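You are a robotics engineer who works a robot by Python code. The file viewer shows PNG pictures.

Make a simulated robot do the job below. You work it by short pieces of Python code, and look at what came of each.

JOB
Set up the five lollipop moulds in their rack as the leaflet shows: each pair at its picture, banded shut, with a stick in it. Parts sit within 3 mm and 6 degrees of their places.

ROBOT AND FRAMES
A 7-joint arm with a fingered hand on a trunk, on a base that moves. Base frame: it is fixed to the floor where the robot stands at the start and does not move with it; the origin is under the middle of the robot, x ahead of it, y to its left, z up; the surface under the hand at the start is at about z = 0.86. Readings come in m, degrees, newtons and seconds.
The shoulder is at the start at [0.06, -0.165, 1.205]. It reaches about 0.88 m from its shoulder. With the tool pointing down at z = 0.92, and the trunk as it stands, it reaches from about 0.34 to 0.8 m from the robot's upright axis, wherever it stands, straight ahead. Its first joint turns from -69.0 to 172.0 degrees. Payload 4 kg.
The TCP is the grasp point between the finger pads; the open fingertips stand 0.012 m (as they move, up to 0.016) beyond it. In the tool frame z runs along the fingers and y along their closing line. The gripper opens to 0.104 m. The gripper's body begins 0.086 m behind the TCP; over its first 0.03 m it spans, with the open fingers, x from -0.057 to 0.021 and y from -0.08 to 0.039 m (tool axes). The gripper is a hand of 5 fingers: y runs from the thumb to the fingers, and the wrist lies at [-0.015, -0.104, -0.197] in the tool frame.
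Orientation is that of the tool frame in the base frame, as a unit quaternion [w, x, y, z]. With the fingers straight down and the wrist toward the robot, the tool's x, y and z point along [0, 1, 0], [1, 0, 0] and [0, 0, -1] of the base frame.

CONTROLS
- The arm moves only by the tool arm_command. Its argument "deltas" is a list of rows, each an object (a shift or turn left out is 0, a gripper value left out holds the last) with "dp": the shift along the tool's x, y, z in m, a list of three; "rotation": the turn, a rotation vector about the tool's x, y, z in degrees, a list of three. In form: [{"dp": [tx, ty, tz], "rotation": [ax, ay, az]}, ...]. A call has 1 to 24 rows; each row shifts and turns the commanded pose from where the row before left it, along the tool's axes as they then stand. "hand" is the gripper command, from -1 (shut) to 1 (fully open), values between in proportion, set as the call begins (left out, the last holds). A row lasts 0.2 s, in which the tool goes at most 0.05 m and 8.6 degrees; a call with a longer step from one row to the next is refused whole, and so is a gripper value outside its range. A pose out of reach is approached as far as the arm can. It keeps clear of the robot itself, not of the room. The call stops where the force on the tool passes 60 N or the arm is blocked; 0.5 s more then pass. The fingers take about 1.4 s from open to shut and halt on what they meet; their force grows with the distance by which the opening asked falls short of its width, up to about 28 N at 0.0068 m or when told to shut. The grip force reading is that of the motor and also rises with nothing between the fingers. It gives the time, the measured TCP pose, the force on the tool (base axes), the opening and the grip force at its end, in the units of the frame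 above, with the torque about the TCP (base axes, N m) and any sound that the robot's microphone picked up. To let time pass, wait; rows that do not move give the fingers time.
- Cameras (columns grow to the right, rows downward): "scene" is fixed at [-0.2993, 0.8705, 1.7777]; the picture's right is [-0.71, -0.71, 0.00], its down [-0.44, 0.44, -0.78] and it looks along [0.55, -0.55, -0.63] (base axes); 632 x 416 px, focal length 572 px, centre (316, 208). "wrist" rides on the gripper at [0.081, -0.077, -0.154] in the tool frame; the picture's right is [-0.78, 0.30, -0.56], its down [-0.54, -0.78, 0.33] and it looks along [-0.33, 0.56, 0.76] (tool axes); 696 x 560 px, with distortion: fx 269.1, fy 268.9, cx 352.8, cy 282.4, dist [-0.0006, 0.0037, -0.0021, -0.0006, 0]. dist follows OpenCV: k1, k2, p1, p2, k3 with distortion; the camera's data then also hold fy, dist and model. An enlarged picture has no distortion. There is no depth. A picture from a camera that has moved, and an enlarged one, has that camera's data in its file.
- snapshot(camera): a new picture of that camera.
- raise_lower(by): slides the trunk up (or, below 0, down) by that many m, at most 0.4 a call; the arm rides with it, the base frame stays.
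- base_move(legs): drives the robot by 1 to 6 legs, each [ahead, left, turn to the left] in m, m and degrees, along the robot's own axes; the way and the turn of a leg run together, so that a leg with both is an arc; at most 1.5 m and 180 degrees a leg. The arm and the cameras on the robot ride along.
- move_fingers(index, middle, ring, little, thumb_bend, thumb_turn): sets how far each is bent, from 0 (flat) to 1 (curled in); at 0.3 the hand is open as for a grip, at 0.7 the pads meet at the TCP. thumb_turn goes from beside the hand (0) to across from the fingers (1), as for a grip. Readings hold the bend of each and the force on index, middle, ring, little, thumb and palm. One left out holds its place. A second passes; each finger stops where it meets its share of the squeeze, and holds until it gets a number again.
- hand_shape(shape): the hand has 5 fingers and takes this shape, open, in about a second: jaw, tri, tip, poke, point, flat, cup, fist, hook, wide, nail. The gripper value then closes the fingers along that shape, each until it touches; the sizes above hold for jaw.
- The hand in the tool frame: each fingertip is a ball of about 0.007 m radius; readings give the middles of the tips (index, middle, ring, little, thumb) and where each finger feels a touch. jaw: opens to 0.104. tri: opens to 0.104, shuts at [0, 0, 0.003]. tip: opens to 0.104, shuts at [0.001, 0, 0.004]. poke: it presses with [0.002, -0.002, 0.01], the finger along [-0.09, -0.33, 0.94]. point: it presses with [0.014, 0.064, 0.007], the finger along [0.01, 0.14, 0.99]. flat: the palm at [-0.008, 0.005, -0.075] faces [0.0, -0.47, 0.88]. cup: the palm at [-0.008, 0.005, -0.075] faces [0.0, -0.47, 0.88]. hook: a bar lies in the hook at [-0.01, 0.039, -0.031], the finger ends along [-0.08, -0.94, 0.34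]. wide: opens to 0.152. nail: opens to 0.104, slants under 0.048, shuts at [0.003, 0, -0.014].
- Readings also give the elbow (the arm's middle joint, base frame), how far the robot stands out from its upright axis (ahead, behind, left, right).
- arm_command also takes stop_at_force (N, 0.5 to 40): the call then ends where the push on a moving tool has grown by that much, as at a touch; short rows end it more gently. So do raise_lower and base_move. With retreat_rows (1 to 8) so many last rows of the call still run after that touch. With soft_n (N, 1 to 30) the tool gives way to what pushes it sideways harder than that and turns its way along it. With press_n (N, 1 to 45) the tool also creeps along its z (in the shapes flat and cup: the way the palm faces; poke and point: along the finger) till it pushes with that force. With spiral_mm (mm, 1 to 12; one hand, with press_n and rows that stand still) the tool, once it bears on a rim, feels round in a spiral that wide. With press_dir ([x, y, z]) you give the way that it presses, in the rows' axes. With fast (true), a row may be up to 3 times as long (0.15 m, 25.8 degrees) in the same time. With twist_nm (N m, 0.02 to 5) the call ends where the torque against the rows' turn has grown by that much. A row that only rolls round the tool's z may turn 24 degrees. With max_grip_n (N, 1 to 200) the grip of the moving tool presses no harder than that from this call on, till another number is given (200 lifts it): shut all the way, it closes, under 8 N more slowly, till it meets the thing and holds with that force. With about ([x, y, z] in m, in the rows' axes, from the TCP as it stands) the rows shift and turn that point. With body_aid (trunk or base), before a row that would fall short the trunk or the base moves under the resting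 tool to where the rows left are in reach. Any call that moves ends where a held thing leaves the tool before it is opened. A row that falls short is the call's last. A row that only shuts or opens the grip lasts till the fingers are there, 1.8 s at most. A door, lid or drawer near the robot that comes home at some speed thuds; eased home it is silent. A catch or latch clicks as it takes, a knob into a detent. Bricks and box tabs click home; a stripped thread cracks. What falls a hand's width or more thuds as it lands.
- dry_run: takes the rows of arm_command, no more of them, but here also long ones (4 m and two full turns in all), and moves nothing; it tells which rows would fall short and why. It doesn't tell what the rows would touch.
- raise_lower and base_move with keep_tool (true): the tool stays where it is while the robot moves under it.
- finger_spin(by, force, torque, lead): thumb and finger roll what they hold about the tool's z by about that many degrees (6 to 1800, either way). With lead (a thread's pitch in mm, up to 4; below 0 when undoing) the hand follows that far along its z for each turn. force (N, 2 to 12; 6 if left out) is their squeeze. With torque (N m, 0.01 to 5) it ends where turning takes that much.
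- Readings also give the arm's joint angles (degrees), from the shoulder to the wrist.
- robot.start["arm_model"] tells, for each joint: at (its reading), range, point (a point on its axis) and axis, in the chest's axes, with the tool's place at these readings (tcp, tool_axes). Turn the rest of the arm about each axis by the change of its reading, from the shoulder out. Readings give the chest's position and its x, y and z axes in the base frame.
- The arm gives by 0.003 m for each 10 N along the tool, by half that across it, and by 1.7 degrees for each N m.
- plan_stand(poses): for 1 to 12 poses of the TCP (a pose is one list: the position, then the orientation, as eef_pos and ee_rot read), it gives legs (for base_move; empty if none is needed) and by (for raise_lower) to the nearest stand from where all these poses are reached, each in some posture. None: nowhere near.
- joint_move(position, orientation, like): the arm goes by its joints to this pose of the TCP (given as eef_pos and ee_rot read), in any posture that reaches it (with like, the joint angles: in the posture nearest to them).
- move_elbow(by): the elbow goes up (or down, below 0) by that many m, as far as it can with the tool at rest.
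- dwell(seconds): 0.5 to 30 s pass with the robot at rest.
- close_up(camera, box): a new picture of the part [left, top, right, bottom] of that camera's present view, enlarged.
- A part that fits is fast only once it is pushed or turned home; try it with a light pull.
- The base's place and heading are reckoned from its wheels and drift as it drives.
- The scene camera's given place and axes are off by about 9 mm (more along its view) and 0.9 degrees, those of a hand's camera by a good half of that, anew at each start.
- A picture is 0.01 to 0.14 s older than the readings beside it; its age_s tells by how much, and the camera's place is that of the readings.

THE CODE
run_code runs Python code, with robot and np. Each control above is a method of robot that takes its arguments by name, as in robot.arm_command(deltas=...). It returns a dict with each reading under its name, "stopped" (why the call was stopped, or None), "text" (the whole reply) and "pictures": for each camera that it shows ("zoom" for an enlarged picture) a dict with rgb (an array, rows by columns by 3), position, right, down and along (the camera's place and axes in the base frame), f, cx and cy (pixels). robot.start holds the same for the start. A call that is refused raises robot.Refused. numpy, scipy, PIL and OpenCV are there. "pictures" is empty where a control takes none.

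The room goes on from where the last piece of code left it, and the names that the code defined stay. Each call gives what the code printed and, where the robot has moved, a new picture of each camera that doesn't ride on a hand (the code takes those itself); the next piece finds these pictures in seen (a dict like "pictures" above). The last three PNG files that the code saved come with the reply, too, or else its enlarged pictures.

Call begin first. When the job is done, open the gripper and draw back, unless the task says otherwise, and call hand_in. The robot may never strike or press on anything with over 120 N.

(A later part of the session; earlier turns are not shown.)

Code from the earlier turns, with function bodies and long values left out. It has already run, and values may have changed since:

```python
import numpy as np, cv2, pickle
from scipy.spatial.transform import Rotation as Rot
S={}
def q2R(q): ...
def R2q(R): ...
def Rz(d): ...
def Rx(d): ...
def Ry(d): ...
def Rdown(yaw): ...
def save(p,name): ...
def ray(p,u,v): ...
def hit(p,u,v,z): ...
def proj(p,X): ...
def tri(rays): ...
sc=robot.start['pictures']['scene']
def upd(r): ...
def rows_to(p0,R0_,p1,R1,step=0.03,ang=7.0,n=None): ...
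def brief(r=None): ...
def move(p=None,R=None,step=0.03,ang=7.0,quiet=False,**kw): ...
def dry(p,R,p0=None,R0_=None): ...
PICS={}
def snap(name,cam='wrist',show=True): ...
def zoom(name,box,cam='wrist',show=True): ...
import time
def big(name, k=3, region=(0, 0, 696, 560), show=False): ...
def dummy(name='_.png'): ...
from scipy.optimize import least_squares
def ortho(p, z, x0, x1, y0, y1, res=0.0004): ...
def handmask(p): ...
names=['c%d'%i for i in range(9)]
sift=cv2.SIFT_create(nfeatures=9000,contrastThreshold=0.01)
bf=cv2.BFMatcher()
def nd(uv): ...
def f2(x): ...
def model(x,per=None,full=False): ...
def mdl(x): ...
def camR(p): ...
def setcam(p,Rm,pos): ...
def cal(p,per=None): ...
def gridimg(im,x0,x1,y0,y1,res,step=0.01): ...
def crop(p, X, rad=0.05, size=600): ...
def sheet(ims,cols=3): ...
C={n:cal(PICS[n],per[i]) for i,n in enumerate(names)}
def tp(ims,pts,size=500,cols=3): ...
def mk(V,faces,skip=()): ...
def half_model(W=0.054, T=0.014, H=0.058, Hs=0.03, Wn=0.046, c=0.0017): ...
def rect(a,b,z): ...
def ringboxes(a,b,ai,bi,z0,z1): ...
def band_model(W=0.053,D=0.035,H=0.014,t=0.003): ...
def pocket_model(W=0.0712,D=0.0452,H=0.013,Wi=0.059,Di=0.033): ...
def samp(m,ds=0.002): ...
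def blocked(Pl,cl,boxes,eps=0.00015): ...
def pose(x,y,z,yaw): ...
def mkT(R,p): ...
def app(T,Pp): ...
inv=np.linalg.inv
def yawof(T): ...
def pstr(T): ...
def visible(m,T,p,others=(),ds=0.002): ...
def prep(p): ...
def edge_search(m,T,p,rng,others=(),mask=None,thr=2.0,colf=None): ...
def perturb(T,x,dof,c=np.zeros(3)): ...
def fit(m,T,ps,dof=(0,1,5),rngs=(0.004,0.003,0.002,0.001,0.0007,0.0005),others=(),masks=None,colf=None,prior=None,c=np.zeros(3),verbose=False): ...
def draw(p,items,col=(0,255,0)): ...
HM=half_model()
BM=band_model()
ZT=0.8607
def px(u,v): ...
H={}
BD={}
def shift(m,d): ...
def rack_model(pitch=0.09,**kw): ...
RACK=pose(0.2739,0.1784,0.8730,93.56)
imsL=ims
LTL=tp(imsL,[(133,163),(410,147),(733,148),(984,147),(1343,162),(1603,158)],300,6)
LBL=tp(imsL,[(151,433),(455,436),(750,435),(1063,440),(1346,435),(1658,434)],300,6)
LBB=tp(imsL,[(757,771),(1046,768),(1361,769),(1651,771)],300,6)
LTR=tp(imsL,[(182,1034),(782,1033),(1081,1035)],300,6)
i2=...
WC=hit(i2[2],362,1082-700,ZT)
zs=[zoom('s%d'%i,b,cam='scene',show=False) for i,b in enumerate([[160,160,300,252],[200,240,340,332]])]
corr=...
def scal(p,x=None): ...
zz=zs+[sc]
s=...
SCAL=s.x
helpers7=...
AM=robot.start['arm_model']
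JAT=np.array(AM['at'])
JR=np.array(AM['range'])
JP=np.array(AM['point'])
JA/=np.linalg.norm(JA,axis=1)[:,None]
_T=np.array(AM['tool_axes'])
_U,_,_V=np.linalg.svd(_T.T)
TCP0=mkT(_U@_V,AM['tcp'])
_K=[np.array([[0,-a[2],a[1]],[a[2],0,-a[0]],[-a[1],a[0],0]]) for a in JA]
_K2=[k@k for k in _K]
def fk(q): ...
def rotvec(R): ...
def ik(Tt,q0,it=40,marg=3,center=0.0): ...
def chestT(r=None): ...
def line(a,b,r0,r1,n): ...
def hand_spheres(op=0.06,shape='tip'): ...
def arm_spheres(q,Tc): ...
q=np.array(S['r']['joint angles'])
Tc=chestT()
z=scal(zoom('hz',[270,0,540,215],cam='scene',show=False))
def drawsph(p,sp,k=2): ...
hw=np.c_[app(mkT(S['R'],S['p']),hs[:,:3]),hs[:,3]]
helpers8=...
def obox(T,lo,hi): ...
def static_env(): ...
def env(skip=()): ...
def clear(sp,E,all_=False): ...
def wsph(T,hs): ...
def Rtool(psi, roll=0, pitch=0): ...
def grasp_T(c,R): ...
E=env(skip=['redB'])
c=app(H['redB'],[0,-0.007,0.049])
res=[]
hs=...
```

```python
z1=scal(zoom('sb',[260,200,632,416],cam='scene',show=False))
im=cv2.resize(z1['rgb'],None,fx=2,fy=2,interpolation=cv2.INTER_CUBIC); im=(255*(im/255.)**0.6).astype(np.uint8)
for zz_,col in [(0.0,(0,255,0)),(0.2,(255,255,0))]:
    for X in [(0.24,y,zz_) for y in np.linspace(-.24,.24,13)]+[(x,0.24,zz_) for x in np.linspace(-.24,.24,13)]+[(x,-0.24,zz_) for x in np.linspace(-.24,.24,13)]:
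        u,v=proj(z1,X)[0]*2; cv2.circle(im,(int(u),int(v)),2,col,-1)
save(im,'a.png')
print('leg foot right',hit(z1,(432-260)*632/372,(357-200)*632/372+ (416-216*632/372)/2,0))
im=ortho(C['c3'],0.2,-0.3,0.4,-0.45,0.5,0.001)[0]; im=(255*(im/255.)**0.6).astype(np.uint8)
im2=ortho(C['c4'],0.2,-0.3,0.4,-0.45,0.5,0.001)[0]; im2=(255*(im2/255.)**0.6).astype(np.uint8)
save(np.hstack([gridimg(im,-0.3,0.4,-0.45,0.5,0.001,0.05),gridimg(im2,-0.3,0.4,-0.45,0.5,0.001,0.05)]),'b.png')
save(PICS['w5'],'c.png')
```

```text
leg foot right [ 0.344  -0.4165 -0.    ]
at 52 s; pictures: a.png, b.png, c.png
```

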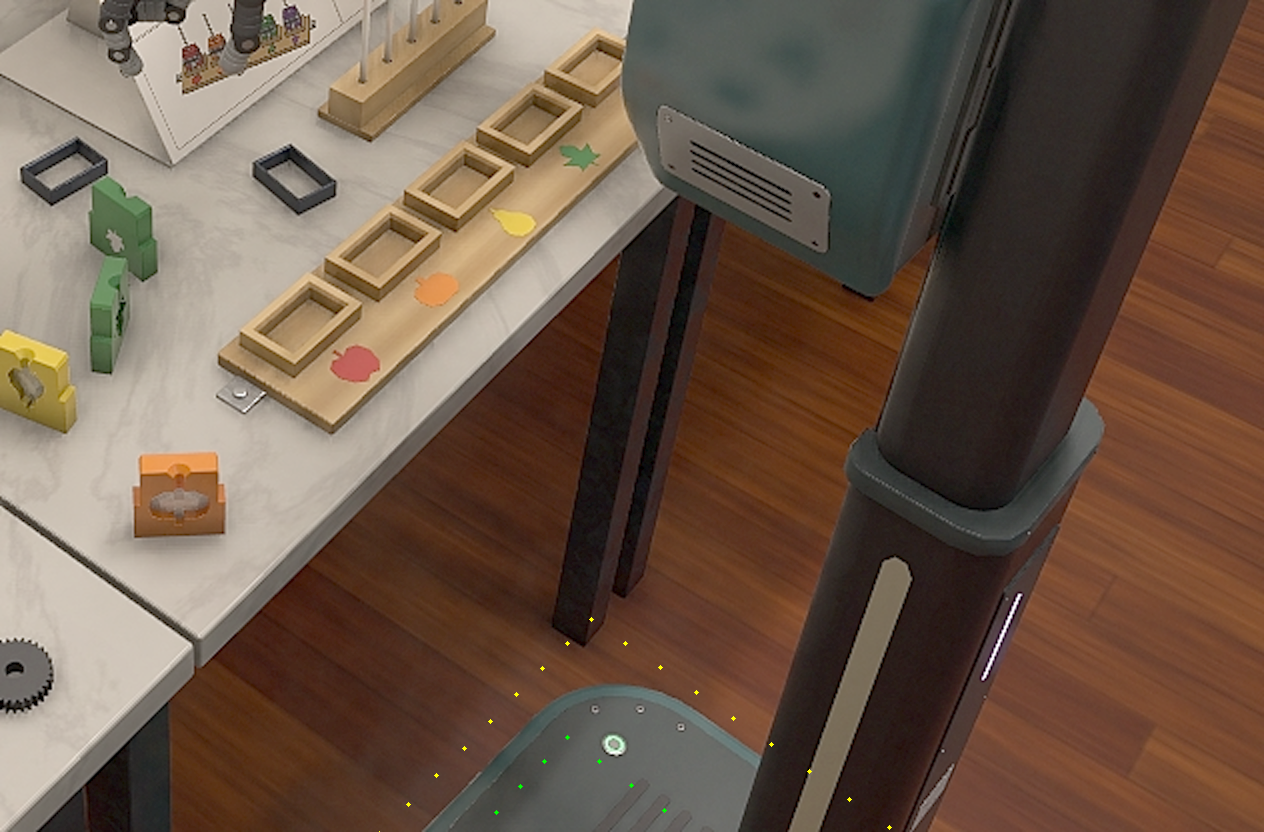

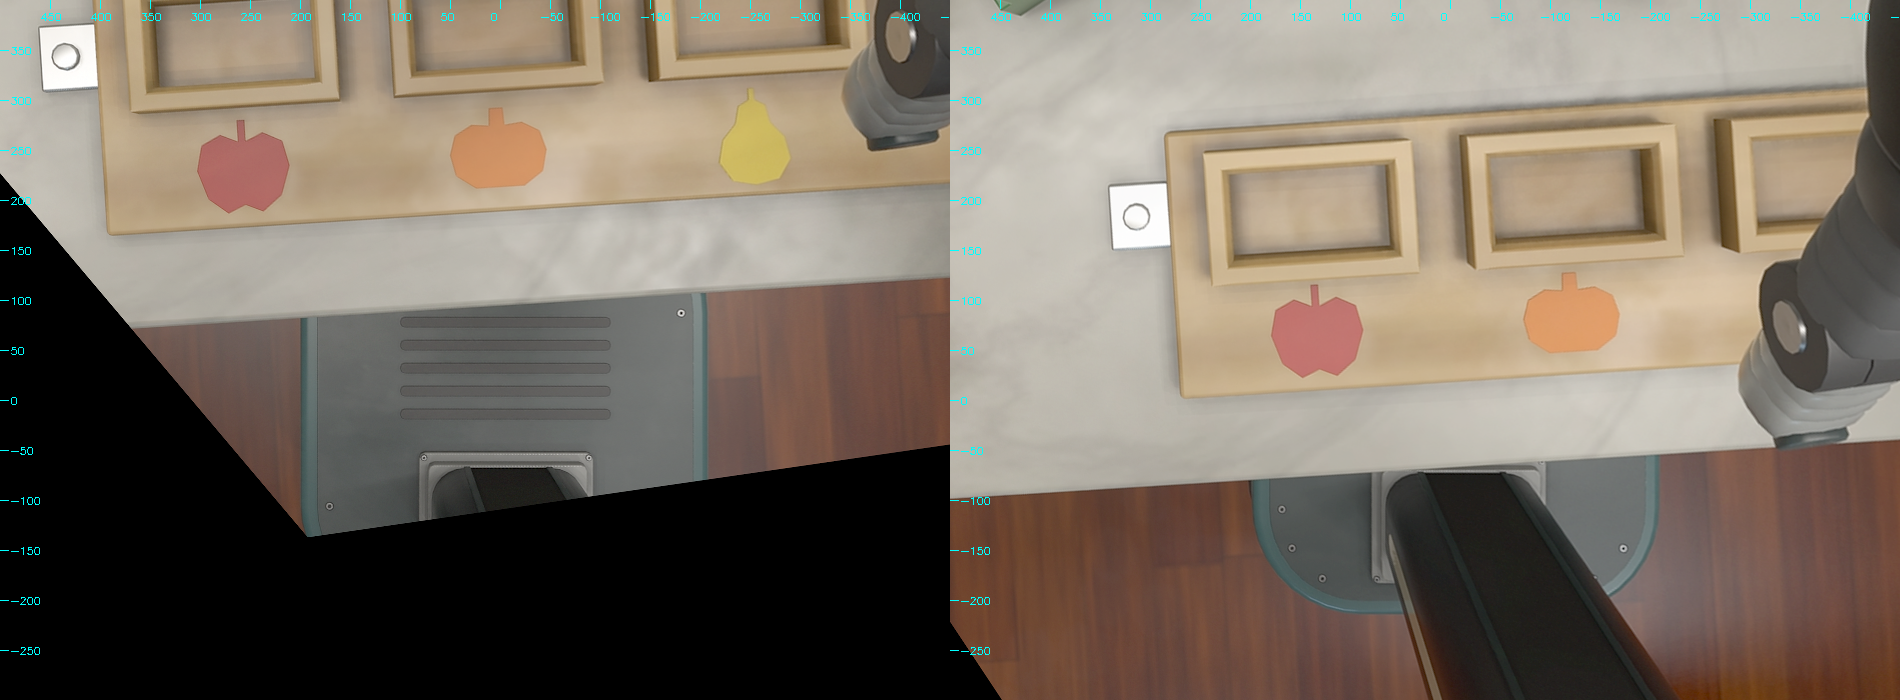

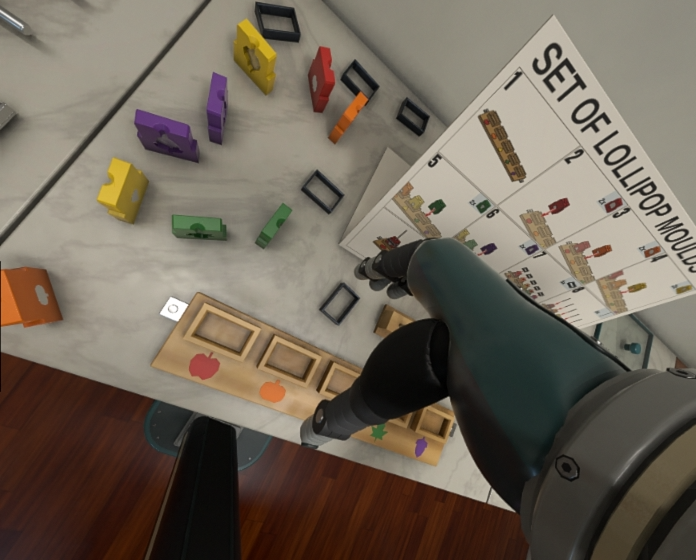

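```python
print('leg foot',hit(z1,585/2,646/2,0),hit(z1,553/2,628/2,0),hit(z1,603/2,625/2,0))
helpers8=helpers8.replace("[(0.03,0.185,0.03),(0.05,0.178,0.07),(0.075,0.17,0.12),(0.10,0.16,0.17),(0.125,0.15,0.21)]","[(0.03,0.182,0.015),(0.04,0.177,0.03),(0.045,0.171,0.045),(0.05,0.166,0.06),(0.06,0.16,0.08),(0.07,0.152,0.10),(0.085,0.145,0.125),(0.10,0.135,0.155),(0.115,0.125,0.19)]")
exec(helpers8)
def chest_at(x,y,h,dz): return pose(x,y,1.205+dz,h)@pose(0.003,0,0,0)
SEEDS=[np.array(s,float) for s in [[110,5,-90,100,-95,80,-70],[70,30,-40,70,-90,40,-60],[60,20,0,60,0,0,0],[90,60,-80,60,-60,30,-120],[40,10,10,90,-120,30,-30]]]
def solve(Tt,Tc,E,hs=None,seeds=SEEDS):
    best=None
    for s in seeds:
        q,e=ik(inv(Tc)@Tt,s,it=24,center=0.3)
        if e<1e-3:
            c=clear(arm_spheres(q,Tc)[2:],E)[0]; m=np.minimum(q-JR[:,0],JR[:,1]-q).min(); scv=min(c/0.04,m/20)
            if best is None or scv>best[0]: best=(round(scv,2),round(c,3),round(m),q.round())
            if scv>=1: break
    return best
E=env(skip=['redB'])
t=time.time()
cands={'th':grasp_T(app(H['redB'],[-0.012,-0.007,0.046]),Rtool(-3.7-8,-52,3)),'end':grasp_T(app(H['redB'],[0,-0.007,0.05]),Rtool(-93.7,15,-8))}
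for nm,Tt in cands.items():
    print(nm,clear(wsph(Tt,hand_spheres(0.036 if nm=='th' else 0.058,'tri' if nm=='th' else 'tip')),E,True))
    out=[]
    for y in (0.2,0.3,0.4,0.5):
        for h in (0,30,60):
            for dz in (-0.1,0.05):
                b=solve(Tt,chest_at(-0.04,y,h,dz),E,seeds=SEEDS[:4])
                if b: out.append((b,y,h,dz))
    for o in sorted(out,key=lambda o:-o[0][0])[:8]: print(o)
print(time.time()-t)
```

```text
leg foot [ 0.2937 -0.3468  0.    ] [ 0.3326 -0.3418  0.    ] [ 0.2957 -0.3833  0.    ]
th [('wall', 9, 5), ('orB', 16, 61), ('table', 29, 0), ('wedge2', 35, 22)]
((np.float64(0.85), np.float64(0.034), 40, array([-12.,  51.,  78.,  42., -25., -49.,  -9.])), 0.5, 60, 0.05)
((np.float64(0.67), np.float64(0.027), 41, array([ 31.,  43.,  21.,  43., -30., -56.,  -2.])), 0.5, 30, 0.05)
((np.float64(0.64), np.float64(0.026), 53, array([ -4.,  42.,  70.,  61., -31., -62.,  -8.])), 0.4, 60, 0.05)
((np.float64(0.61), np.float64(0.024), 26, array([ 71.,  17.,  -9.,  28., -34., -62.,  -7.])), 0.5, 0, -0.1)
((np.float64(0.59), np.float64(0.024), 28, array([  40.,  113.,  -98.,   58., -115.,   43., -144.])), 0.5, 60, -0.1)
((np.float64(0.44), np.float64(0.018), 50, array([ 32.,  31.,  25.,  56., -41., -65.,  -3.])), 0.4, 30, 0.05)
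((np.float64(0.41), np.float64(0.016), 45, array([  7.,  34.,  62.,  70., -41., -70.,  -7.])), 0.3, 60, 0.05)
((np.float64(0.35), np.float64(0.014), 31, array([ 65.,   8.,  -5.,  40., -42., -72.,  -7.])), 0.4, 0, -0.1)
end [('wall', -10, 51), ('leaf', 7, 50), ('wedge4', 12, 28), ('wedge5', 15, 29)]
((np.float64(0.26), np.float64(0.01), 55, array([ 78.,  52.,  92.,  66., -99., -51.,  48.])), 0.4, 60, -0.1)
((np.float64(0.22), np.float64(0.009), 44, array([ 61.,  70.,  99.,  46., -91., -54.,  51.])), 0.5, 60, -0.1)
((np.float64(0.18), np.float64(0.007), 53, array([  86.,   38.,   92.,   77., -111.,  -48.,   54.])), 0.3, 60, -0.1)
((np.float64(0.11), np.float64(0.004), 47, array([  82.,   31.,   83.,   49., -104.,  -54.,   59.])), 0.5, 30, -0.1)
((np.float64(0.09), np.float64(0.004), 38, array([  83.,   15.,   84.,   64., -108.,  -55.,   60.])), 0.4, 30, -0.1)
((np.float64(0.09), np.float64(0.004), 31, array([  60.,   52.,  116.,   57., -104.,  -39.,   62.])), 0.4, 60, 0.05)
((np.float64(0.06), np.float64(0.002), 48, array([  85.,   25.,   90.,   82., -115.,  -53.,   63.])), 0.2, 60, -0.1)
((np.float64(0.01), np.float64(0.0), 18, array([ 26.,  65., 129.,  31., -92., -45.,  68.])), 0.5, 60, 0.05)
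1.6696224212646484
at 52 s; pictures: none, as the robot has not moved
```

```python
def half_grasp(Th,flip,zg=0.049,roll=0,pitch=0):
    return grasp_T(app(Th,[0,-0.007,zg]),Rtool(yawof(Th)+(180 if flip else 0),roll,pitch))
def pocketT(i): return RACK@pose(-0.09*i,0,0,0)
tasks={}
for k,fl in dict(redA=1,orB=1,orA=0,yelB=0,yelA=0,grB=1,grA=0,puB=1,puA=0).items():
    tasks[k]=half_grasp(H[k],fl); print(k,clear(wsph(tasks[k],hand_spheres(0.06)),env(skip=[k]),True))
for i in range(5):
    tasks['P%d'%i]=half_grasp(pocketT(i),0); print(i,clear(wsph(tasks['P%d'%i],hand_spheres(0.06)),env(),True))
E=env()
t=time.time(); tab=[]
for x in (-0.02,-0.12):
  for y in (-0.15,0.0,0.15,0.3,0.45):
    for h in (-20,0,20):
      for dz in (0,0.12):
        Tc=chest_at(x,y,h,dz); row=''
        for k,Tt in tasks.items():
            b=solve(Tt,Tc,E,seeds=SEEDS[:2]); row+=' %4s'%('-' if b is None else '%.1f'%min(b[0],1))
        tab.append((x,y,h,dz,row))
print(' '*22,' '.join('%4s'%k for k in tasks))
for r in tab: print('%5.2f %5.2f %4d %4.2f'%r[:4],r[4])
print(time.time()-t)
```

```text
redA [('orB', 12, 11), ('leaf', 14, 50), ('table', 40, 0), ('b1', 43, 0)]
orB [('leaf', 31, 46), ('b2', 36, 0), ('redA', 40, 10), ('table', 40, 0)]
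orA [('table', 40, 0), ('yelA', 49, 28), ('grA', 77, 28), ('rack', 83, 11)]
yelB [('redA', 39, 12), ('table', 40, 0), ('b1', 52, 0), ('leaf', 54, 50)]
yelA [('puA', 7, 2), ('grA', 30, 31), ('table', 40, 0), ('orA', 56, 12)]
grB [('grA', 25, 11), ('table', 40, 0), ('b4', 43, 0), ('leaf', 57, 28)]
grA [('grB', 8, 12), ('yelA', 14, 2), ('table', 40, 0), ('puA', 46, 28)]
puB [('puA', 5, 11), ('yelB', 31, 2), ('table', 40, 0), ('yelA', 65, 12)]
puA [('puB', 15, 11), ('yelA', 32, 1), ('table', 40, 0), ('grA', 74, 12)]
0 [('rack', 26, 0), ('table', 52, 0), ('grA', 61, 28), ('grB', 69, 28)]
1 [('rack', 26, 0), ('table', 52, 0), ('b5', 71, 10), ('sticks', 95, 47)]
2 [('rack', 26, 0), ('table', 52, 0), ('sticks', 56, 31), ('holder', 72, 31)]
3 [('rack', 26, 0), ('sticks', 45, 29), ('table', 52, 0), ('holder', 67, 28)]
4 [('rack', 26, 0), ('sticks', 47, 29), ('table', 52, 0), ('holder', 68, 28)]
                       redA  orB  orA yelB yelA  grB  grA  puB  puA   P0   P1   P2   P3   P4
-0.02 -0.15  -20 0.00     -    -    -    -    -    -    -    -    -    -  0.2  0.6  0.8  1.0
-0.02 -0.15  -20 0.12     -    -    -    -    -    -    -    -    -    -  0.5  1.0  1.0  1.0
-0.02 -0.15    0 0.00     -    -    -    -    -    -    -    -    -  0.5  0.9  0.8  0.2    -
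-0.02 -0.15    0 0.12     -    -    -    -    -    -    -    -    -  0.3  1.0  1.0  0.6    -
-0.02 -0.15   20 0.00     -  0.6    -    -    -  0.8  0.5    -    -  1.0  1.0  0.5    -    -
-0.02 -0.15   20 0.12     -    -    -    -    -  0.6  0.5    -    -  1.0  1.0  1.0  0.7    -
-0.02  0.00  -20 0.00     -    -    -    -    -    -    -    -    -  0.3  0.5  1.0  1.0  1.0
-0.02  0.00  -20 0.12     -    -    -    -    -    -    -    -    -  0.9  1.0  1.0  1.0  1.0
-0.02  0.00    0 0.00   0.4  0.7    -    -    -  0.8  0.6  0.2  0.1  1.0  0.5    -    -    -
-0.02  0.00    0 0.12     -  0.4  0.2    -    -  0.8  0.6  0.1    -  1.0  0.9  0.2    -    -
-0.02  0.00   20 0.00   0.2  0.7  0.8    -  1.0  1.0 -0.3  1.0    -  0.6  0.2    -    -  0.1
-0.02  0.00   20 0.12   0.4  0.7  0.7    -  0.9  1.0  1.0  1.0    -  1.0  0.7  0.1  0.1  0.1
-0.02  0.15  -20 0.00     -  0.6  0.4    -  0.2  1.0  0.9  0.4  0.1  0.8  0.9  1.0  1.0  1.0
-0.02  0.15  -20 0.12     -  0.4  0.2    -  0.3  0.8  0.9  0.3    -  1.0  1.0  1.0  1.0  1.0
-0.02  0.15    0 0.00   0.4  0.7  0.7    -  1.0  1.0  0.6  1.0  0.8  0.4    -    -    -  0.1
-0.02  0.15    0 0.12   0.5  0.7  0.2    -  0.8  0.8  1.0  1.0  1.0  0.6    -    -    -    -
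-0.02  0.15   20 0.00   0.3  0.7  0.2    -  0.9  0.5 -0.0  1.0    -    -    -  0.1  0.1    -
-0.02  0.15   20 0.12   0.4  0.7  0.1    -  0.8  0.5  1.0  0.8    -  0.5    -  0.2  0.1  0.1
-0.02  0.30  -20 0.00     -  0.7    -  0.5  0.9  1.0  1.0  1.0  1.0  0.9  1.0  1.0  1.0  0.8
-0.02  0.30  -20 0.12     -  0.7    -  0.3  0.3  0.4  1.0  1.0  1.0  1.0  1.0  1.0  1.0  1.0
-0.02  0.30    0 0.00     -  0.7    -    -  0.4  0.5  1.0  1.0  1.0    -    -  0.1  0.1    -
-0.02  0.30    0 0.12     -  0.7    -    -  0.1  0.1  1.0  0.7  1.0    -    -    -  0.2    -
-0.02  0.30   20 0.00   0.5  0.7    -    -    -    -  1.0  1.0    -    -  0.1  0.1    -    -
-0.02  0.30   20 0.12   0.5  0.7    -    -    -    -  1.0  0.4    -  0.1  0.1  0.1  0.1    -
-0.02  0.45  -20 0.00     -  0.7    -  1.0  0.5  1.0  1.0  1.0  1.0  1.0  1.0  0.9  0.5  0.1
-0.02  0.45  -20 0.12     -  0.7  0.4  1.0  0.2  0.6  1.0  1.0  1.0  1.0  1.0  1.0  0.9    -
-0.02  0.45    0 0.00     -  0.7    -    -    -  0.6  1.0  1.0  1.0    -  0.1    -    -    -
-0.02  0.45    0 0.12     -  0.7    -    -    -  0.3  1.0  1.0  1.0    -    -  0.1    -    -
-0.02  0.45   20 0.00     -  0.7    -    -    -  0.3  1.0  0.8    -    -    -    -    -    -
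-0.02  0.45   20 0.12     -  0.7    -    -    -    -  1.0  0.7    -  0.1  0.1    -    -    -
-0.12 -0.15  -20 0.00     -    -    -    -    -    -    -    -    -    -  0.2  0.7  1.0  1.0
-0.12 -0.15  -20 0.12     -    -    -    -    -    -    -    -    -    -  0.1  0.7  1.0  1.0
-0.12 -0.15    0 0.00     -    -    -    -    -    -    -    -    -    -    -    -    -    -
-0.12 -0.15    0 0.12     -    -    -    -    -    -    -    -    -    -    -  0.1    -    -
-0.12 -0.15   20 0.00     -    -  0.1    -    -  0.9  0.2    -    -    -    -    -    -    -
-0.12 -0.15   20 0.12     -    -    -    -    -  0.7    -    -    -  0.1  0.7  0.4    -    -
-0.12  0.00  -20 0.00     -    -    -    -    -    -    -    -    -  0.5  1.0  1.0  1.0  1.0
-0.12  0.00  -20 0.12     -    -    -    -    -    -    -    -    -  0.5  1.0  1.0  1.0  1.0
-0.12  0.00    0 0.00     -    -  0.3    -    -  0.9  0.4    -    -    -    -    -    -    -
-0.12  0.00    0 0.12     -    -  0.3    -    -  0.8  0.2    -    -  0.1    -    -    -    -
-0.12  0.00   20 0.00     -  0.7  1.0    -  1.0  1.0  1.0  1.0    -    -    -    -    -  0.2
-0.12  0.00   20 0.12     -  0.7  0.8    -  1.0  1.0  1.0  1.0    -  0.7  0.1    -    -    -
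-0.12  0.15  -20 0.00     -    -  0.7    -  0.3  1.0  0.4    -    -  1.0  1.0  1.0  1.0  1.0
-0.12  0.15  -20 0.12     -    -  0.6    -  0.2  0.9  0.2    -    -  1.0  1.0  1.0  1.0  1.0
-0.12  0.15    0 0.00     -  0.7  1.0    -  1.0  1.0  1.0  1.0  0.7    -    -    -    -    -
-0.12  0.15    0 0.12     -  0.7  0.4    -  1.0  1.0  1.0  1.0  0.4    -    -    -    -    -
-0.12  0.15   20 0.00     -  0.7  0.6    -  1.0  1.0  1.0  1.0    -    -    -  0.2    -    -
-0.12  0.15   20 0.12     -  0.7  0.1    -  0.8  0.7  1.0  1.0    -    -    -    -  0.1  0.3
-0.12  0.30  -20 0.00     -  0.7  0.8    -  1.0  1.0  1.0  1.0  0.5  1.0  1.0  1.0  0.8  0.6
-0.12  0.30  -20 0.12     -    -  0.6    -  0.8  0.9  1.0  1.0    -  1.0  1.0  1.0  1.0  0.9
-0.12  0.30    0 0.00     -  0.7  0.3    -  1.0  1.0  1.0  1.0  1.0    -    -    -    -  0.4
-0.12  0.30    0 0.12     -  0.7  0.2    -  0.5  0.6  1.0  1.0  1.0    -    -    -    -    -
-0.12  0.30   20 0.00     -  0.7    -    -  0.7  0.9  1.0  1.0    -    -  0.3    -    -    -
-0.12  0.30   20 0.12     -  0.7    -    -  0.2  0.3  1.0  1.0    -    -  0.2  0.1  0.3  0.1
-0.12  0.45  -20 0.00     -  0.5  0.5    -  1.0  1.0  0.9  0.9  0.9  1.0  0.9  0.7  0.3    -
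-0.12  0.45  -20 0.12     -    -  1.0    -  0.8  1.0  1.0  1.0  0.9  1.0  1.0  1.0    -    -
-0.12  0.45    0 0.00     -  0.7    -    -  0.9  1.0  0.9  1.0  0.9    -    -  0.1    -    -
-0.12  0.45    0 0.12     -  0.7  0.6    -  0.5  0.8  1.0  1.0  1.0    -    -    -    -    -
-0.12  0.45   20 0.00     -  0.7    -    -  0.4  1.0  1.0  1.0    -  0.4    -    -    -    -
-0.12  0.45   20 0.12     -  0.7  0.1    -  0.1  0.4  1.0  1.0    -  0.1  0.3  0.4    -    -
10.226613998413086
at 52 s; pictures: none, as the robot has not moved
```

```python
helpers9=r'''
W=globals().get('W',np.eye(4))
def upd(r):
    S['r']=r; T=W@mkT(q2R(r['ee_rot']),r['eef_pos']); S['T']=T; S['p']=T[:3,3].copy(); S['R']=T[:3,:3].copy(); S['q']=np.array(r['joint angles']); return r
def psi_of(R): return float(np.degrees(np.arctan2(R[1,1],R[0,1])))
def brief(r=None):
    r=r or S['r']
    print('t',r['time_s'],'p',(S['p']*1000).round(1),'psi %.1f'%psi_of(S['R']),'z',S['R'][:,2].round(3),'F',r['ft_force'],'open',r['opening'],'ff',r['finger forces'],('STOP '+str(r['stopped'])) if r['stopped'] else '',[l for l in r['text'].split('\n') if 'sound' in l or 'heard' in l or 'short' in l] or '')
def wcam(p):
    if p.get('w'): return p
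    p=cal(p); q=setcam(p,W[:3,:3]@camR(p),app(W,p['position'])); q['w']=True; q['T']=S['T'].copy(); return q
def feats(p,box=(0.17,0.78,-0.35,0.65),z=None):
    z=ZT if z is None else z
    im,mu,mv=ortho(p,z,*box,0.0005)
    m=cv2.remap(handmask(p),mu,mv,cv2.INTER_NEAREST); m=cv2.erode(m,np.ones((15,15),np.uint8))
    g=cv2.cvtColor(im,cv2.COLOR_RGB2GRAY).astype(np.float32)
    g=cv2.GaussianBlur(g,(0,0),1.0); b=cv2.GaussianBlur(g,(0,0),20); g=np.clip(128+128*np.tanh((g-b)/(b+10)*8),0,255).astype(np.uint8)
    kp=sift.detect(g,m); sn=set(); k2=[]
    for k in kp:
        key=(round(k.pt[0],1),round(k.pt[1],1))
        if key in sn or k.size<3.5: continue
        sn.add(key); k.angle=0; k2.append(k)
    kp,de=sift.compute(g,k2); pts=np.array([k.pt for k in kp],np.float32)
    return np.stack([box[1]-pts[:,1]*0.0005,box[3]-pts[:,0]*0.0005,np.full(len(pts),z)],1),de
def register(p,setW=True):
    global W
    X,de=feats(p); A=[];B=[]
    for Xm,dm in MAP:
        for m1,m2 in bf.knnMatch(de,dm,k=2):
            if m1.distance<0.72*m2.distance and np.linalg.norm(X[m1.queryIdx]-Xm[m1.trainIdx])<0.09: A.append(X[m1.queryIdx,:2]); B.append(Xm[m1.trainIdx,:2])
    A=np.array(A);B=np.array(B)
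    Mx,inl=cv2.estimateAffinePartial2D(A*1000,B*1000,ransacReprojThreshold=1.2,maxIters=5000); inl=inl.ravel()>0
    a,b=A[inl],B[inl]; th=np.degrees(np.arctan2(Mx[1,0],Mx[0,0])); t=b.mean(0)-Rz(th)[:2,:2]@a.mean(0); D=pose(t[0],t[1],0,th)
    print('reg',inl.sum(),'/',len(A),'scale %.4f'%np.hypot(Mx[0,0],Mx[1,0]),'dyaw %.2f'%th,'shift at centre',((b.mean(0)-a.mean(0))*1000).round(1))
    if setW and inl.sum()>60: W=D@W; upd(S['r'])
    q=setcam(p,D[:3,:3]@camR(p),app(D,p['position'])); q['T']=D@p['T']; return q
def look(k=3,region=(0,0,696,560)): return wcam(big('last',k,region))
def lookat(X,rad=0.05):
    # one enlarged wrist picture round the point X
    Rm=S['R']@CAMT[:3,:3]; pc=dict(position=app(S['T'],CAMT[:3,3]),right=Rm[:,0],down=Rm[:,1],along=Rm[:,2],f=269.1,cx=352.8,cy=282.4)
    X=np.atleast_2d(X); uv=proj(pc,X); r=269.1*rad/((X-pc['position'])@pc['along']).min()
    lo=uv.min(0)-r; hi=uv.max(0)+r; c=(lo+hi)/2; h=max((hi-lo)[1]/2,(hi-lo)[0]/2/1.243,46.7); h=min(h,280); w=h*1.243
    c=np.clip(c,[w,h],[696-w,560-h])
    return wcam(zoom('last',[max(0,c[0]-w),max(0,c[1]-h),min(696,c[0]+w),min(560,c[1]+h)],show=False))
def Tchest(): return W@chestT()
def basepose():
    x,y,h=S['r']['robot x, y, heading']; T=W@pose(x,y,0,h); return T[0,3],T[1,3],yawof(T)
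def state(op=None,skip=(),shape='tip'):
    E=env(skip); op=S['r']['opening'] if op is None else op
    print('q',S['q'],'hand',clear(wsph(S['T'],hand_spheres(op,shape)),E,True)[:3],'arm',clear(arm_spheres(S['q'],Tchest())[2:],E,True)[:2])
def interp(T0,T1,n):
    rv=Rot.from_matrix(T0[:3,:3].T@T1[:3,:3]).as_rotvec()
    return [mkT(T0[:3,:3]@Rot.from_rotvec(rv*s).as_matrix(),T0[:3,3]+(T1[:3,3]-T0[:3,3])*s) for s in np.linspace(0,1,n+1)[1:]]
def check(Ts,op=0.06,skip=(),shape='tip',T0=None,q0=None,Tc=None,extra=None,pr=True):
    E=env(skip); hs=hand_spheres(op,shape)
    if extra is not None: hs=np.vstack([hs,extra])
    T0=S['T'] if T0 is None else T0; q=S['q'] if q0 is None else q0; Tc=Tchest() if Tc is None else Tc; out=[]
    for T1 in Ts:
        n=int(max(np.linalg.norm(T1[:3,3]-T0[:3,3])/0.015,np.degrees(np.linalg.norm(Rot.from_matrix(T0[:3,:3].T@T1[:3,:3]).as_rotvec()))/5))+1
        ch=(9,'',0); ca=(9,'',0); em=0
        for T in interp(T0,T1,n):
            q,e=ik(inv(Tc)@T,q,it=12,marg=1); em=max(em,e)
            ch=min(ch,clear(wsph(T,hs),E)); ca=min(ca,clear(arm_spheres(q,Tc)[2:],E))
        out.append((ch[0],ca[0],em,q)); T0=T1
        if pr: print('  hand %d %s #%d, arm %d %s, ikerr %.1f q'%(ch[0]*1000,ch[1],ch[2],ca[0]*1000,ca[1],em*1000),q.round())
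    return out
def dryT(Ts):
    T0=S['T']; rows=[]
    for T in Ts:
        rows+=rows_to(T0[:3,3],T0[:3,:3],T[:3,3],T[:3,:3],n=max(1,min(6,24//len(Ts)))); T0=T
    t=robot.dry_run(deltas=rows)['text'].split('\n')[0]; print('  dry:',t); return t.startswith('every')
def go(T,**kw): return move(T[:3,3],T[:3,:3],**kw)
def up(T,dz,dx=0,dy=0): return pose(dx,dy,dz,0)@T
def hand(op,**kw):
    r=upd(robot.arm_command(deltas=[{}],hand=float(np.clip(op/0.104*2-1,-1,1)),**kw)); return r
def drive(x,y,h):
    bx,by,bh=basepose(); D=inv(pose(bx,by,0,bh))@pose(x,y,0,h); legs=[]
    if np.hypot(D[0,3],D[1,3])>0.003: legs.append([float(D[0,3]),float(D[1,3]),0])
    if abs(yawof(D))>0.5: legs.append([0,0,float(yawof(D))])
    r=upd(robot.base_move(legs=legs)); print('base',np.round(basepose(),3),r['stopped']); return r
def drivecheck(x,y,h,op=0.06,skip=(),extra=None,frm=None):
    bx,by,bh=basepose(); B0=pose(bx,by,0,bh); E=env(skip); hs=hand_spheres(op)
    if extra is not None: hs=np.vstack([hs,extra])
    sp=np.vstack([wsph(S['T'],hs),arm_spheres(S['q'],Tchest())[2:]]); c=(9,)
    if frm is not None: bx,by,bh=frm
    for B in [pose(bx+(x-bx)*s,by+(y-by)*s,0,bh) for s in np.linspace(0,1,20)]+[pose(x,y,0,bh+(h-bh)*s) for s in np.linspace(0,1,20)]:
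        c=min(c,clear(wsph(B@inv(B0),sp),E))
    print('drive clearance',c); return c[0]
'''
open('helpers9.py','w').write(helpers9); exec(helpers9); upd(S['r'])
for k in C: C[k]['w']=True
CAMT=np.mean([inv(mkT(PICS[k]['R'],PICS[k]['tcp']))@mkT(camR(cal(PICS[k])),cal(PICS[k])['position']) for k in names],0); print(CAMT)
MAP=[feats(C[k]) for k in ['c0','c2','c3','c4','c6','c7','c8']]
p=look(); register(p,setW=False); state()
# plan for redA by its faces
for psi,roll in [(-48.8,0),(-48.8,-15)]:
    Tt=grasp_T(app(H['redA'],[0,-0.007,0.048]),Rtool(psi,roll)); print(clear(wsph(Tt,hand_spheres(0.04,'tri')),env(['redA']),True))
    for st in [(-0.04,0.5,45,0.05),(-0.04,0.5,30,0.05),(-0.04,0.5,0,0.05),(-0.04,0.4,0,0.05),(-0.04,0.5,-20,0.05)]: print(st,solve(Tt,chest_at(*st),E))
for roll in (0,-15,-25):
    Tt=half_grasp(H['redA'],1,roll=roll); print(roll,clear(wsph(Tt,hand_spheres(0.06)),env(['redA']),True))
    for st in [(-0.04,0.5,45,0.05),(-0.04,0.5,30,0.05),(-0.04,0.5,0,0.05),(-0.04,0.4,0,0.05),(-0.04,0.4,-20,0.05),(-0.04,0.3,-10,0.05)]: print(st,solve(Tt,chest_at(*st),E))
dummy()
```

```text
[[-0.7744 -0.5361 -0.336   0.0817]
 [ 0.3005 -0.7789  0.5504 -0.0709]
 [-0.5568  0.3253  0.7643 -0.1585]
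 [ 0.      0.      0.      1.    ]]
reg 2870 / 3466 scale 1.0026 dyaw 0.02 shift at centre [1.5 0.9]
q [ 106.4    7.8  -92.7  119.3 -112.1   68.5 -105.4] hand [('grB', 130, 0), ('grA', 131, 0), ('leaf', 156, 28)] arm [('leaf', 242, 5), ('sticks', 243, 16)]
[('orB', 11, 12), ('yelB', 16, 22), ('b2', 35, 0), ('table', 39, 0)]
(-0.04, 0.5, 45, 0.05) (np.float64(1.59), np.float64(0.099), 32, array([  81.,  101., -108.,   98., -132.,   69.,  -72.]))
(-0.04, 0.5, 30, 0.05) (np.float64(1.6), np.float64(0.099), 32, array([  82.,   80., -106.,   94., -132.,   73.,  -73.]))
(-0.04, 0.5, 0, 0.05) (np.float64(1.85), np.float64(0.099), 37, array([  86.,   35., -109.,   75., -127.,   72.,  -77.]))
(-0.04, 0.4, 0, 0.05) (np.float64(1.77), np.float64(0.099), 35, array([  87.,   23., -112.,   73., -124.,   77.,  -70.]))
(-0.04, 0.5, -20, 0.05) (np.float64(1.4), np.float64(0.099), 28, array([  84.,    5., -109.,   54., -123.,   67.,  -87.]))
[('orB', 15, 11), ('yelB', 17, 22), ('b2', 33, 0), ('table', 37, 0)]
(-0.04, 0.5, 45, 0.05) (np.float64(1.69), np.float64(0.098), 34, array([  81.,   93., -107.,   90., -127.,   81.,  -83.]))
(-0.04, 0.5, 30, 0.05) (np.float64(1.55), np.float64(0.098), 31, array([  84.,   71., -109.,   85., -126.,   84.,  -83.]))
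(-0.04, 0.5, 0, 0.05) (np.float64(1.72), np.float64(0.098), 34, array([  86.,   25., -112.,   62., -120.,   81.,  -90.]))
(-0.04, 0.4, 0, 0.05) (np.float64(1.51), np.float64(0.098), 30, array([  86.,   13., -113.,   57., -116.,   85.,  -85.]))
(-0.04, 0.5, -20, 0.05) (np.float64(0.75), np.float64(0.098), 15, array([  80.,   -8., -107.,   32., -123.,   76., -105.]))
0 [('orB', 12, 11), ('leaf', 14, 50), ('table', 40, 0), ('b1', 43, 0)]
(-0.04, 0.5, 45, 0.05) (np.float64(0.48), np.float64(0.019), 32, array([ -22.,  115.,  -57.,   82., -124.,  -33., -122.]))
(-0.04, 0.5, 30, 0.05) (np.float64(0.48), np.float64(0.019), 12, array([ -54.,  131.,  -28.,   80., -112.,  -36., -124.]))
(-0.04, 0.5, 0, 0.05) (np.float64(0.47), np.float64(0.019), 59, array([ 58.,  43., -57.,  64.,  84., -56., -32.]))
(-0.04, 0.4, 0, 0.05) (np.float64(0.47), np.float64(0.019), 57, array([ 55.,  35., -54.,  71.,  70., -58., -18.]))
(-0.04, 0.4, -20, 0.05) (np.float64(0.47), np.float64(0.019), 29, array([ 65.,   6., -64.,  49.,  74., -56., -29.]))
(-0.04, 0.3, -10, 0.05) (np.float64(0.47), np.float64(0.019), 33, array([ 59.,  10., -58.,  61.,  59., -59., -13.]))
-15 [('orB', 14, 11), ('table', 40, 10), ('b1', 43, 0), ('b2', 49, 0)]
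(-0.04, 0.5, 45, 0.05) (np.float64(1.64), np.float64(0.066), 34, array([-32.,  44.,  55.,  94.,  60., -64., -36.]))
(-0.04, 0.5, 30, 0.05) (np.float64(1.64), np.float64(0.066), 41, array([-25.,  71.,  18.,  92.,  68., -44., -18.]))
(-0.04, 0.5, 0, 0.05) (np.float64(1.64), np.float64(0.066), 65, array([ 54.,  46., -57.,  78.,  63., -50., -21.]))
(-0.04, 0.4, 0, 0.05) (np.float64(1.64), np.float64(0.066), 58, array([ 51.,  35., -53.,  81.,  49., -57.,  -9.]))
(-0.04, 0.4, -20, 0.05) (np.float64(1.59), np.float64(0.066), 32, array([ 61.,   9., -65.,  63.,  52., -54., -18.]))
(-0.04, 0.3, -10, 0.05) (np.float64(1.62), np.float64(0.066), 32, array([ 55.,   9., -57.,  71.,  37., -61.,  -7.]))
-25 [('orB', 16, 11), ('table', 40, 10), ('b1', 43, 0), ('yelB', 49, 17)]
(-0.04, 0.5, 45, 0.05) (np.float64(1.02), np.float64(0.088), 20, array([  67.,  112., -106.,  100., -140.,   17., -152.]))
(-0.04, 0.5, 30, 0.05) (np.float64(1.99), np.float64(0.088), 40, array([-26.,  68.,  18.,  99.,  50., -44.,  -9.]))
(-0.04, 0.5, 0, 0.05) (np.float64(2.19), np.float64(0.088), 60, array([ 50.,  46., -55.,  84.,  47., -49., -14.]))
(-0.04, 0.4, 0, 0.05) (np.float64(1.24), np.float64(0.088), 25, array([  90.,   37., -118.,   87., -135.,   34., -147.]))
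(-0.04, 0.4, -20, 0.05) (np.float64(1.59), np.float64(0.088), 32, array([ 57.,   9., -64.,  69.,  36., -54., -14.]))
(-0.04, 0.3, -10, 0.05) (np.float64(1.4), np.float64(0.088), 28, array([  90.,   10., -119.,   75., -131.,   37., -143.]))
at 52 s; pictures: _.png
```

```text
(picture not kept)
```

```python
upd(robot.raise_lower(by=0.05)); brief()
drivecheck(-0.045,0.0,0); drive(-0.045,0.0,0)
drivecheck(-0.045,0.4,0); drive(-0.045,0.4,0); brief(); state()
Tg=grasp_T(app(H['redA'],[0,-0.007,0.048]),Rtool(-48.8,-5))
Tv=up(Tg,0.09,-0.03,0.01)
check([up(Tg,0.17,-0.15,0.1),Tv,Tg],op=0.04,shape='tri',skip=['redA']); dryT([up(Tg,0.17,-0.15,0.1),Tv,Tg])
```

```text
t 53.7 p [ 362.9  197.4 1110. ] psi 45.1 z [-0.     0.004 -1.   ] F [0.2, -0.3, 0.1] open 0.0458 ff [0.1, 0.1, 0.0, 0.0, 0.0, 0.1]  
drive clearance (np.float64(0.17773924823438092), 'leaf', np.int64(28))
base [-0.042  0.006 -0.2  ] None
drive clearance (np.float64(0.18030855602402707), 'yelA', np.int64(0))
base [-0.05   0.394  0.3  ] None
t 58.0 p [ 312.9  593.9 1109.9] psi 45.4 z [-0.002  0.005 -1.   ] F [1.1, -0.6, 0.4] open 0.0458 ff [0.0, 0.0, 0.0, 0.1, 0.1, 0.0]  
q [ 106.     7.9  -92.2  119.2 -112.1   69.  -105.7] hand [('rollers', 201, 0), ('table', 237, 10), ('orA', 276, 10)] arm [('leaf', 298, 5), ('orA', 328, 0)]
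  hand 150 puB #0, arm 272 puA, ikerr 0.0 q [ 106.   19. -104.  101. -103.  105.  -55.]
  hand 72 yelB #20, arm 161 wall, ikerr 0.0 q [  98.   23. -112.   79. -114.   88.  -73.]
  hand 12 orB #12, arm 100 yelB, ikerr 0.3 q [  88.   18. -114.   65. -118.   78.  -75.]
  dry: every row is in reach
at 58 s; pictures: scene
```

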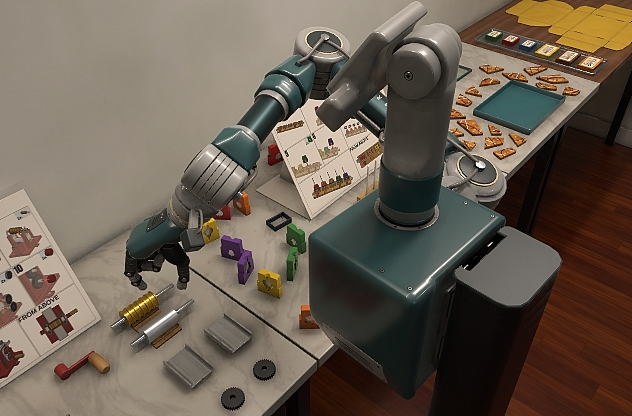

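```python
go(up(Tg,0.17,-0.15,0.1)); state()
p=register(look()); brief(); print('base',basepose())
upd(robot.hand_shape(shape='tri')); hand(0.04)
go(Tv); state(shape='tri')
p=register(look()); V1=p
for k in ['redA','orB','redB']:
    T,e=fit(HM,H[k],[p],others=[(HM,H[j]) for j in H if j!=k],rngs=(0.002,0.001,0.0007,0.0005)); print(k,pstr(T),e,'was',pstr(H[k]))
im=draw(p,[(HM,H[k]) for k in H]+[(BM,BD[k]) for k in BD])
save(cv2.resize(im[:1400,:1700],None,fx=0.7,fy=0.7,interpolation=cv2.INTER_AREA),'a.png')
```

```text
t 61.6 p [ 477.1  358.7 1082.4] psi -48.6 z [-0.061 -0.059 -0.996] F [-0.3, -0.1, 0.2] open 0.0458 ff [0.1, 0.0, 0.1, 0.1, 0.1, 0.0]  
q [ 111.4   18.  -110.7  101.9  -99.1   99.7  -53.3] hand [('puB', 152, 0), ('puA', 155, 10), ('yelB', 170, 0)] arm [('puA', 273, 16), ('yelA', 279, 16)]
reg 660 / 924 scale 0.9997 dyaw -0.13 shift at centre [-1.1 -4.2]
t 61.6 p [ 476.2  354.8 1082.4] psi -48.8 z [-0.061 -0.059 -0.996] F [-0.3, -0.1, 0.2] open 0.0458 ff [0.1, 0.0, 0.1, 0.1, 0.1, 0.0]  
base (np.float64(-0.05106255863730792), np.float64(0.39152725292467755), 0.2672753003575995)
t 66.9 p [ 597.8  270.2 1002.2] psi -48.8 z [-0.064 -0.058 -0.996] F [-0.2, -0.3, 0.4] open 0.0399 ff [0.1, 0.0, 0.0, 0.1, 0.1, 0.0]  
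q [ 101.3   21.2 -117.5   79.7 -110.1   84.4  -71.2] hand [('redA', 71, 0), ('yelB', 73, 20), ('orB', 79, 10)] arm [('leaf', 164, 16), ('wall', 165, 16)]
reg 211 / 319 scale 1.0048 dyaw -0.08 shift at centre [0.3 0.7]
redA [633.2 254.0 860.7] yaw -137.25 tilt(zx,zy) 0.00 0.00 (170, 0.127) was [633.0 254.4 860.7] yaw -138.81 tilt(zx,zy) 0.00 0.00
orB [613.7 195.3 860.7] yaw 178.15 tilt(zx,zy) 0.00 0.00 (130, 0.106) was [613.5 195.3 860.7] yaw 177.77 tilt(zx,zy) 0.00 0.00
redB [715.0 -4.7 860.7] yaw -94.07 tilt(zx,zy) 0.00 0.00 (163, 0.08) was [715.3 -6.0 860.7] yaw -93.72 tilt(zx,zy) 0.00 0.00
at 67 s; pictures: scene, a.png
```

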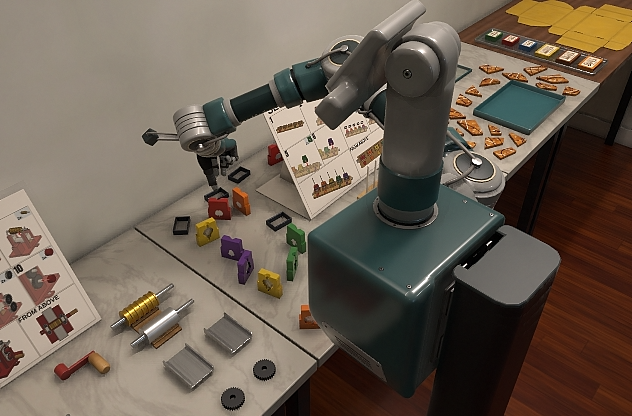

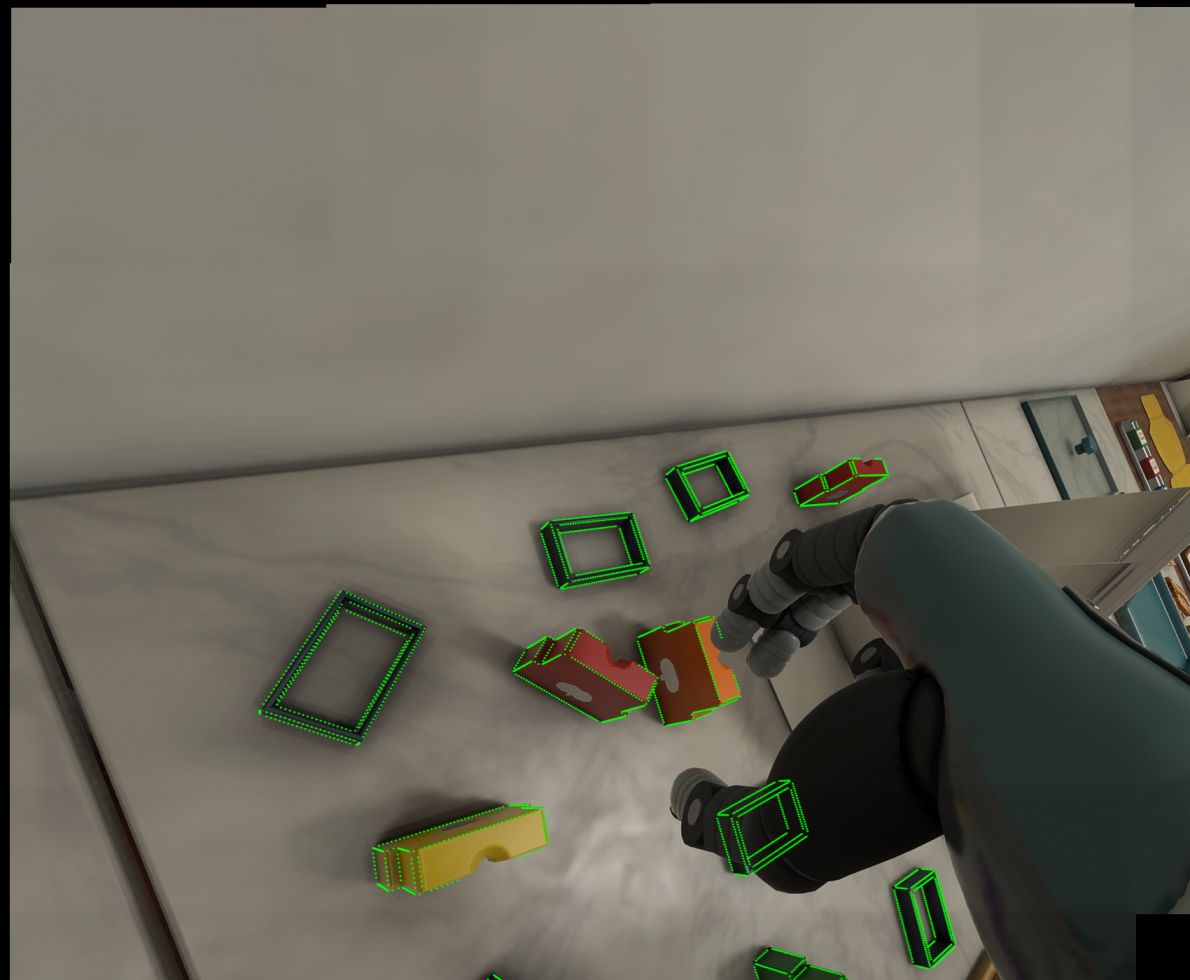

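```python
helpers10=r'''
def settle(T,tol=0.0004,atol=0.35,n=3,**kw):
    for i in range(n):
        dp=np.linalg.norm(T[:3,3]-S['p']); da=np.degrees(np.linalg.norm(Rot.from_matrix(S['R'].T@T[:3,:3]).as_rotvec()))
        if dp<tol and da<atol: break
        r=go(T,quiet=True,**kw)
        if r['stopped']: break
    print('  settle err',((S['p']-T[:3,3])*1000).round(1),np.degrees(Rot.from_matrix(S['R']@T[:3,:3].T).as_rotvec()).round(2),i)
HUE=dict(red=(0,9),or_=(11,7),yel=(24,7),gr=(62,20),pu=(137,20))
def colmask(rgb,k):
    h0,dh=[v for kk,v in HUE.items() if k.startswith(kk.strip('_'))][0]
    hsv=cv2.cvtColor(np.ascontiguousarray(rgb).reshape(-1,1,3),cv2.COLOR_RGB2HSV)[:,0].astype(int)
    d=np.abs((hsv[:,0]-h0+90)%180-90); return (d<=dh)&(hsv[:,1]>(130 if k[:2] in('or','ye') else 70))
def isfinger(rgb):
    hsv=cv2.cvtColor(np.ascontiguousarray(rgb).reshape(-1,1,3),cv2.COLOR_RGB2HSV)[:,0].astype(int); return hsv
def fingermask(p,op=None,shape='tip',grow=0.001):
    op=S['r']['opening'] if op is None else op
    m=np.full(p['rgb'].shape[:2],255,np.uint8); hs=hand_spheres(op,shape)[:-9]
    hs=hs[hs[:,2]>-0.1]
    for s in wsph(p['T'],hs):
        d=s[:3]-p['position']; L=np.linalg.norm(d); a=d/L; e1=np.cross(a,[0,0.3,1]); e1/=np.linalg.norm(e1); e2=np.cross(a,e1); th=np.linspace(0,6.283,16,endpoint=False)
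        uv=proj(p,s[:3]+(s[3]+grow)*(np.cos(th)[:,None]*e1+np.sin(th)[:,None]*e2))
        cv2.fillConvexPoly(m,np.clip(uv,-1e4,1e4).astype(np.int32),0)
    return m
def tipsmark(im,p):
    for t in S['r']['fingertips']:
        u,v=proj(p,app(p['T'],t))[0]; cv2.drawMarker(im,(int(u),int(v)),(255,0,255),cv2.MARKER_CROSS,8)
    return im
def tint(im,m): 
    im=im.copy(); cs,_=cv2.findContours((m==0).astype(np.uint8),cv2.RETR_LIST,cv2.CHAIN_APPROX_NONE); cv2.drawContours(im,cs,-1,(0,160,255),1); return im
'''
open('helpers10.py','w').write(helpers10); exec(helpers10)
go(up(Tg,0.04)); settle(up(Tg,0.04))
go(Tg,step=0.01,stop_at_force=4); settle(Tg)
p=lookat(app(H['redA'],[0,-0.007,0.03]),0.05); m=fingermask(p,shape='tri')
T,e=fit(HM,H['redA'],[p],masks=[m],dof=(0,1,2,5),rngs=(0.002,0.001,0.0007,0.0005)); print(pstr(T),e)
save(tipsmark(tint(draw(p,[(HM,T)]),m),p),'a.png'); print(S['r']['fingertips'])
save(zoom('s',[185,165,265,225],cam='scene',show=False),'b.png')
```

```text
t 67.9 p [628.2 259.5 951.9] psi -49.0 z [-0.069 -0.06  -0.996] F [0.1, 0.5, -0.1] open 0.0399 ff [0.0, 0.0, 0.1, 0.1, 0.0, 0.0]  
  settle err [ 1.3 -1.3 -0.3] [-0.01  0.14 -0.16] 2
t 71.4 p [627.9 260.5 911.4] psi -48.3 z [-0.069 -0.056 -0.996] F [0.2, 0.5, 0.2] open 0.0399 ff [0.1, 0.0, 0.1, 0.1, 0.1, 0.0]  
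  settle err [-0.8  0.8 -1.4] [ 0.23 -0.5  -0.15] 2
[632.7 253.4 859.5] yaw -137.82 tilt(zx,zy) 0.00 0.00 (121, 0.092)
[[0.0079, 0.0276, 0.0044], [-0.0094, 0.0268, 0.0039], [-0.025, -0.0066, -0.0552], [-0.0372, -0.0079, -0.0609], [-0.0001, -0.0277, 0.0031]]
at 73 s; pictures: scene, a.png, b.png
```

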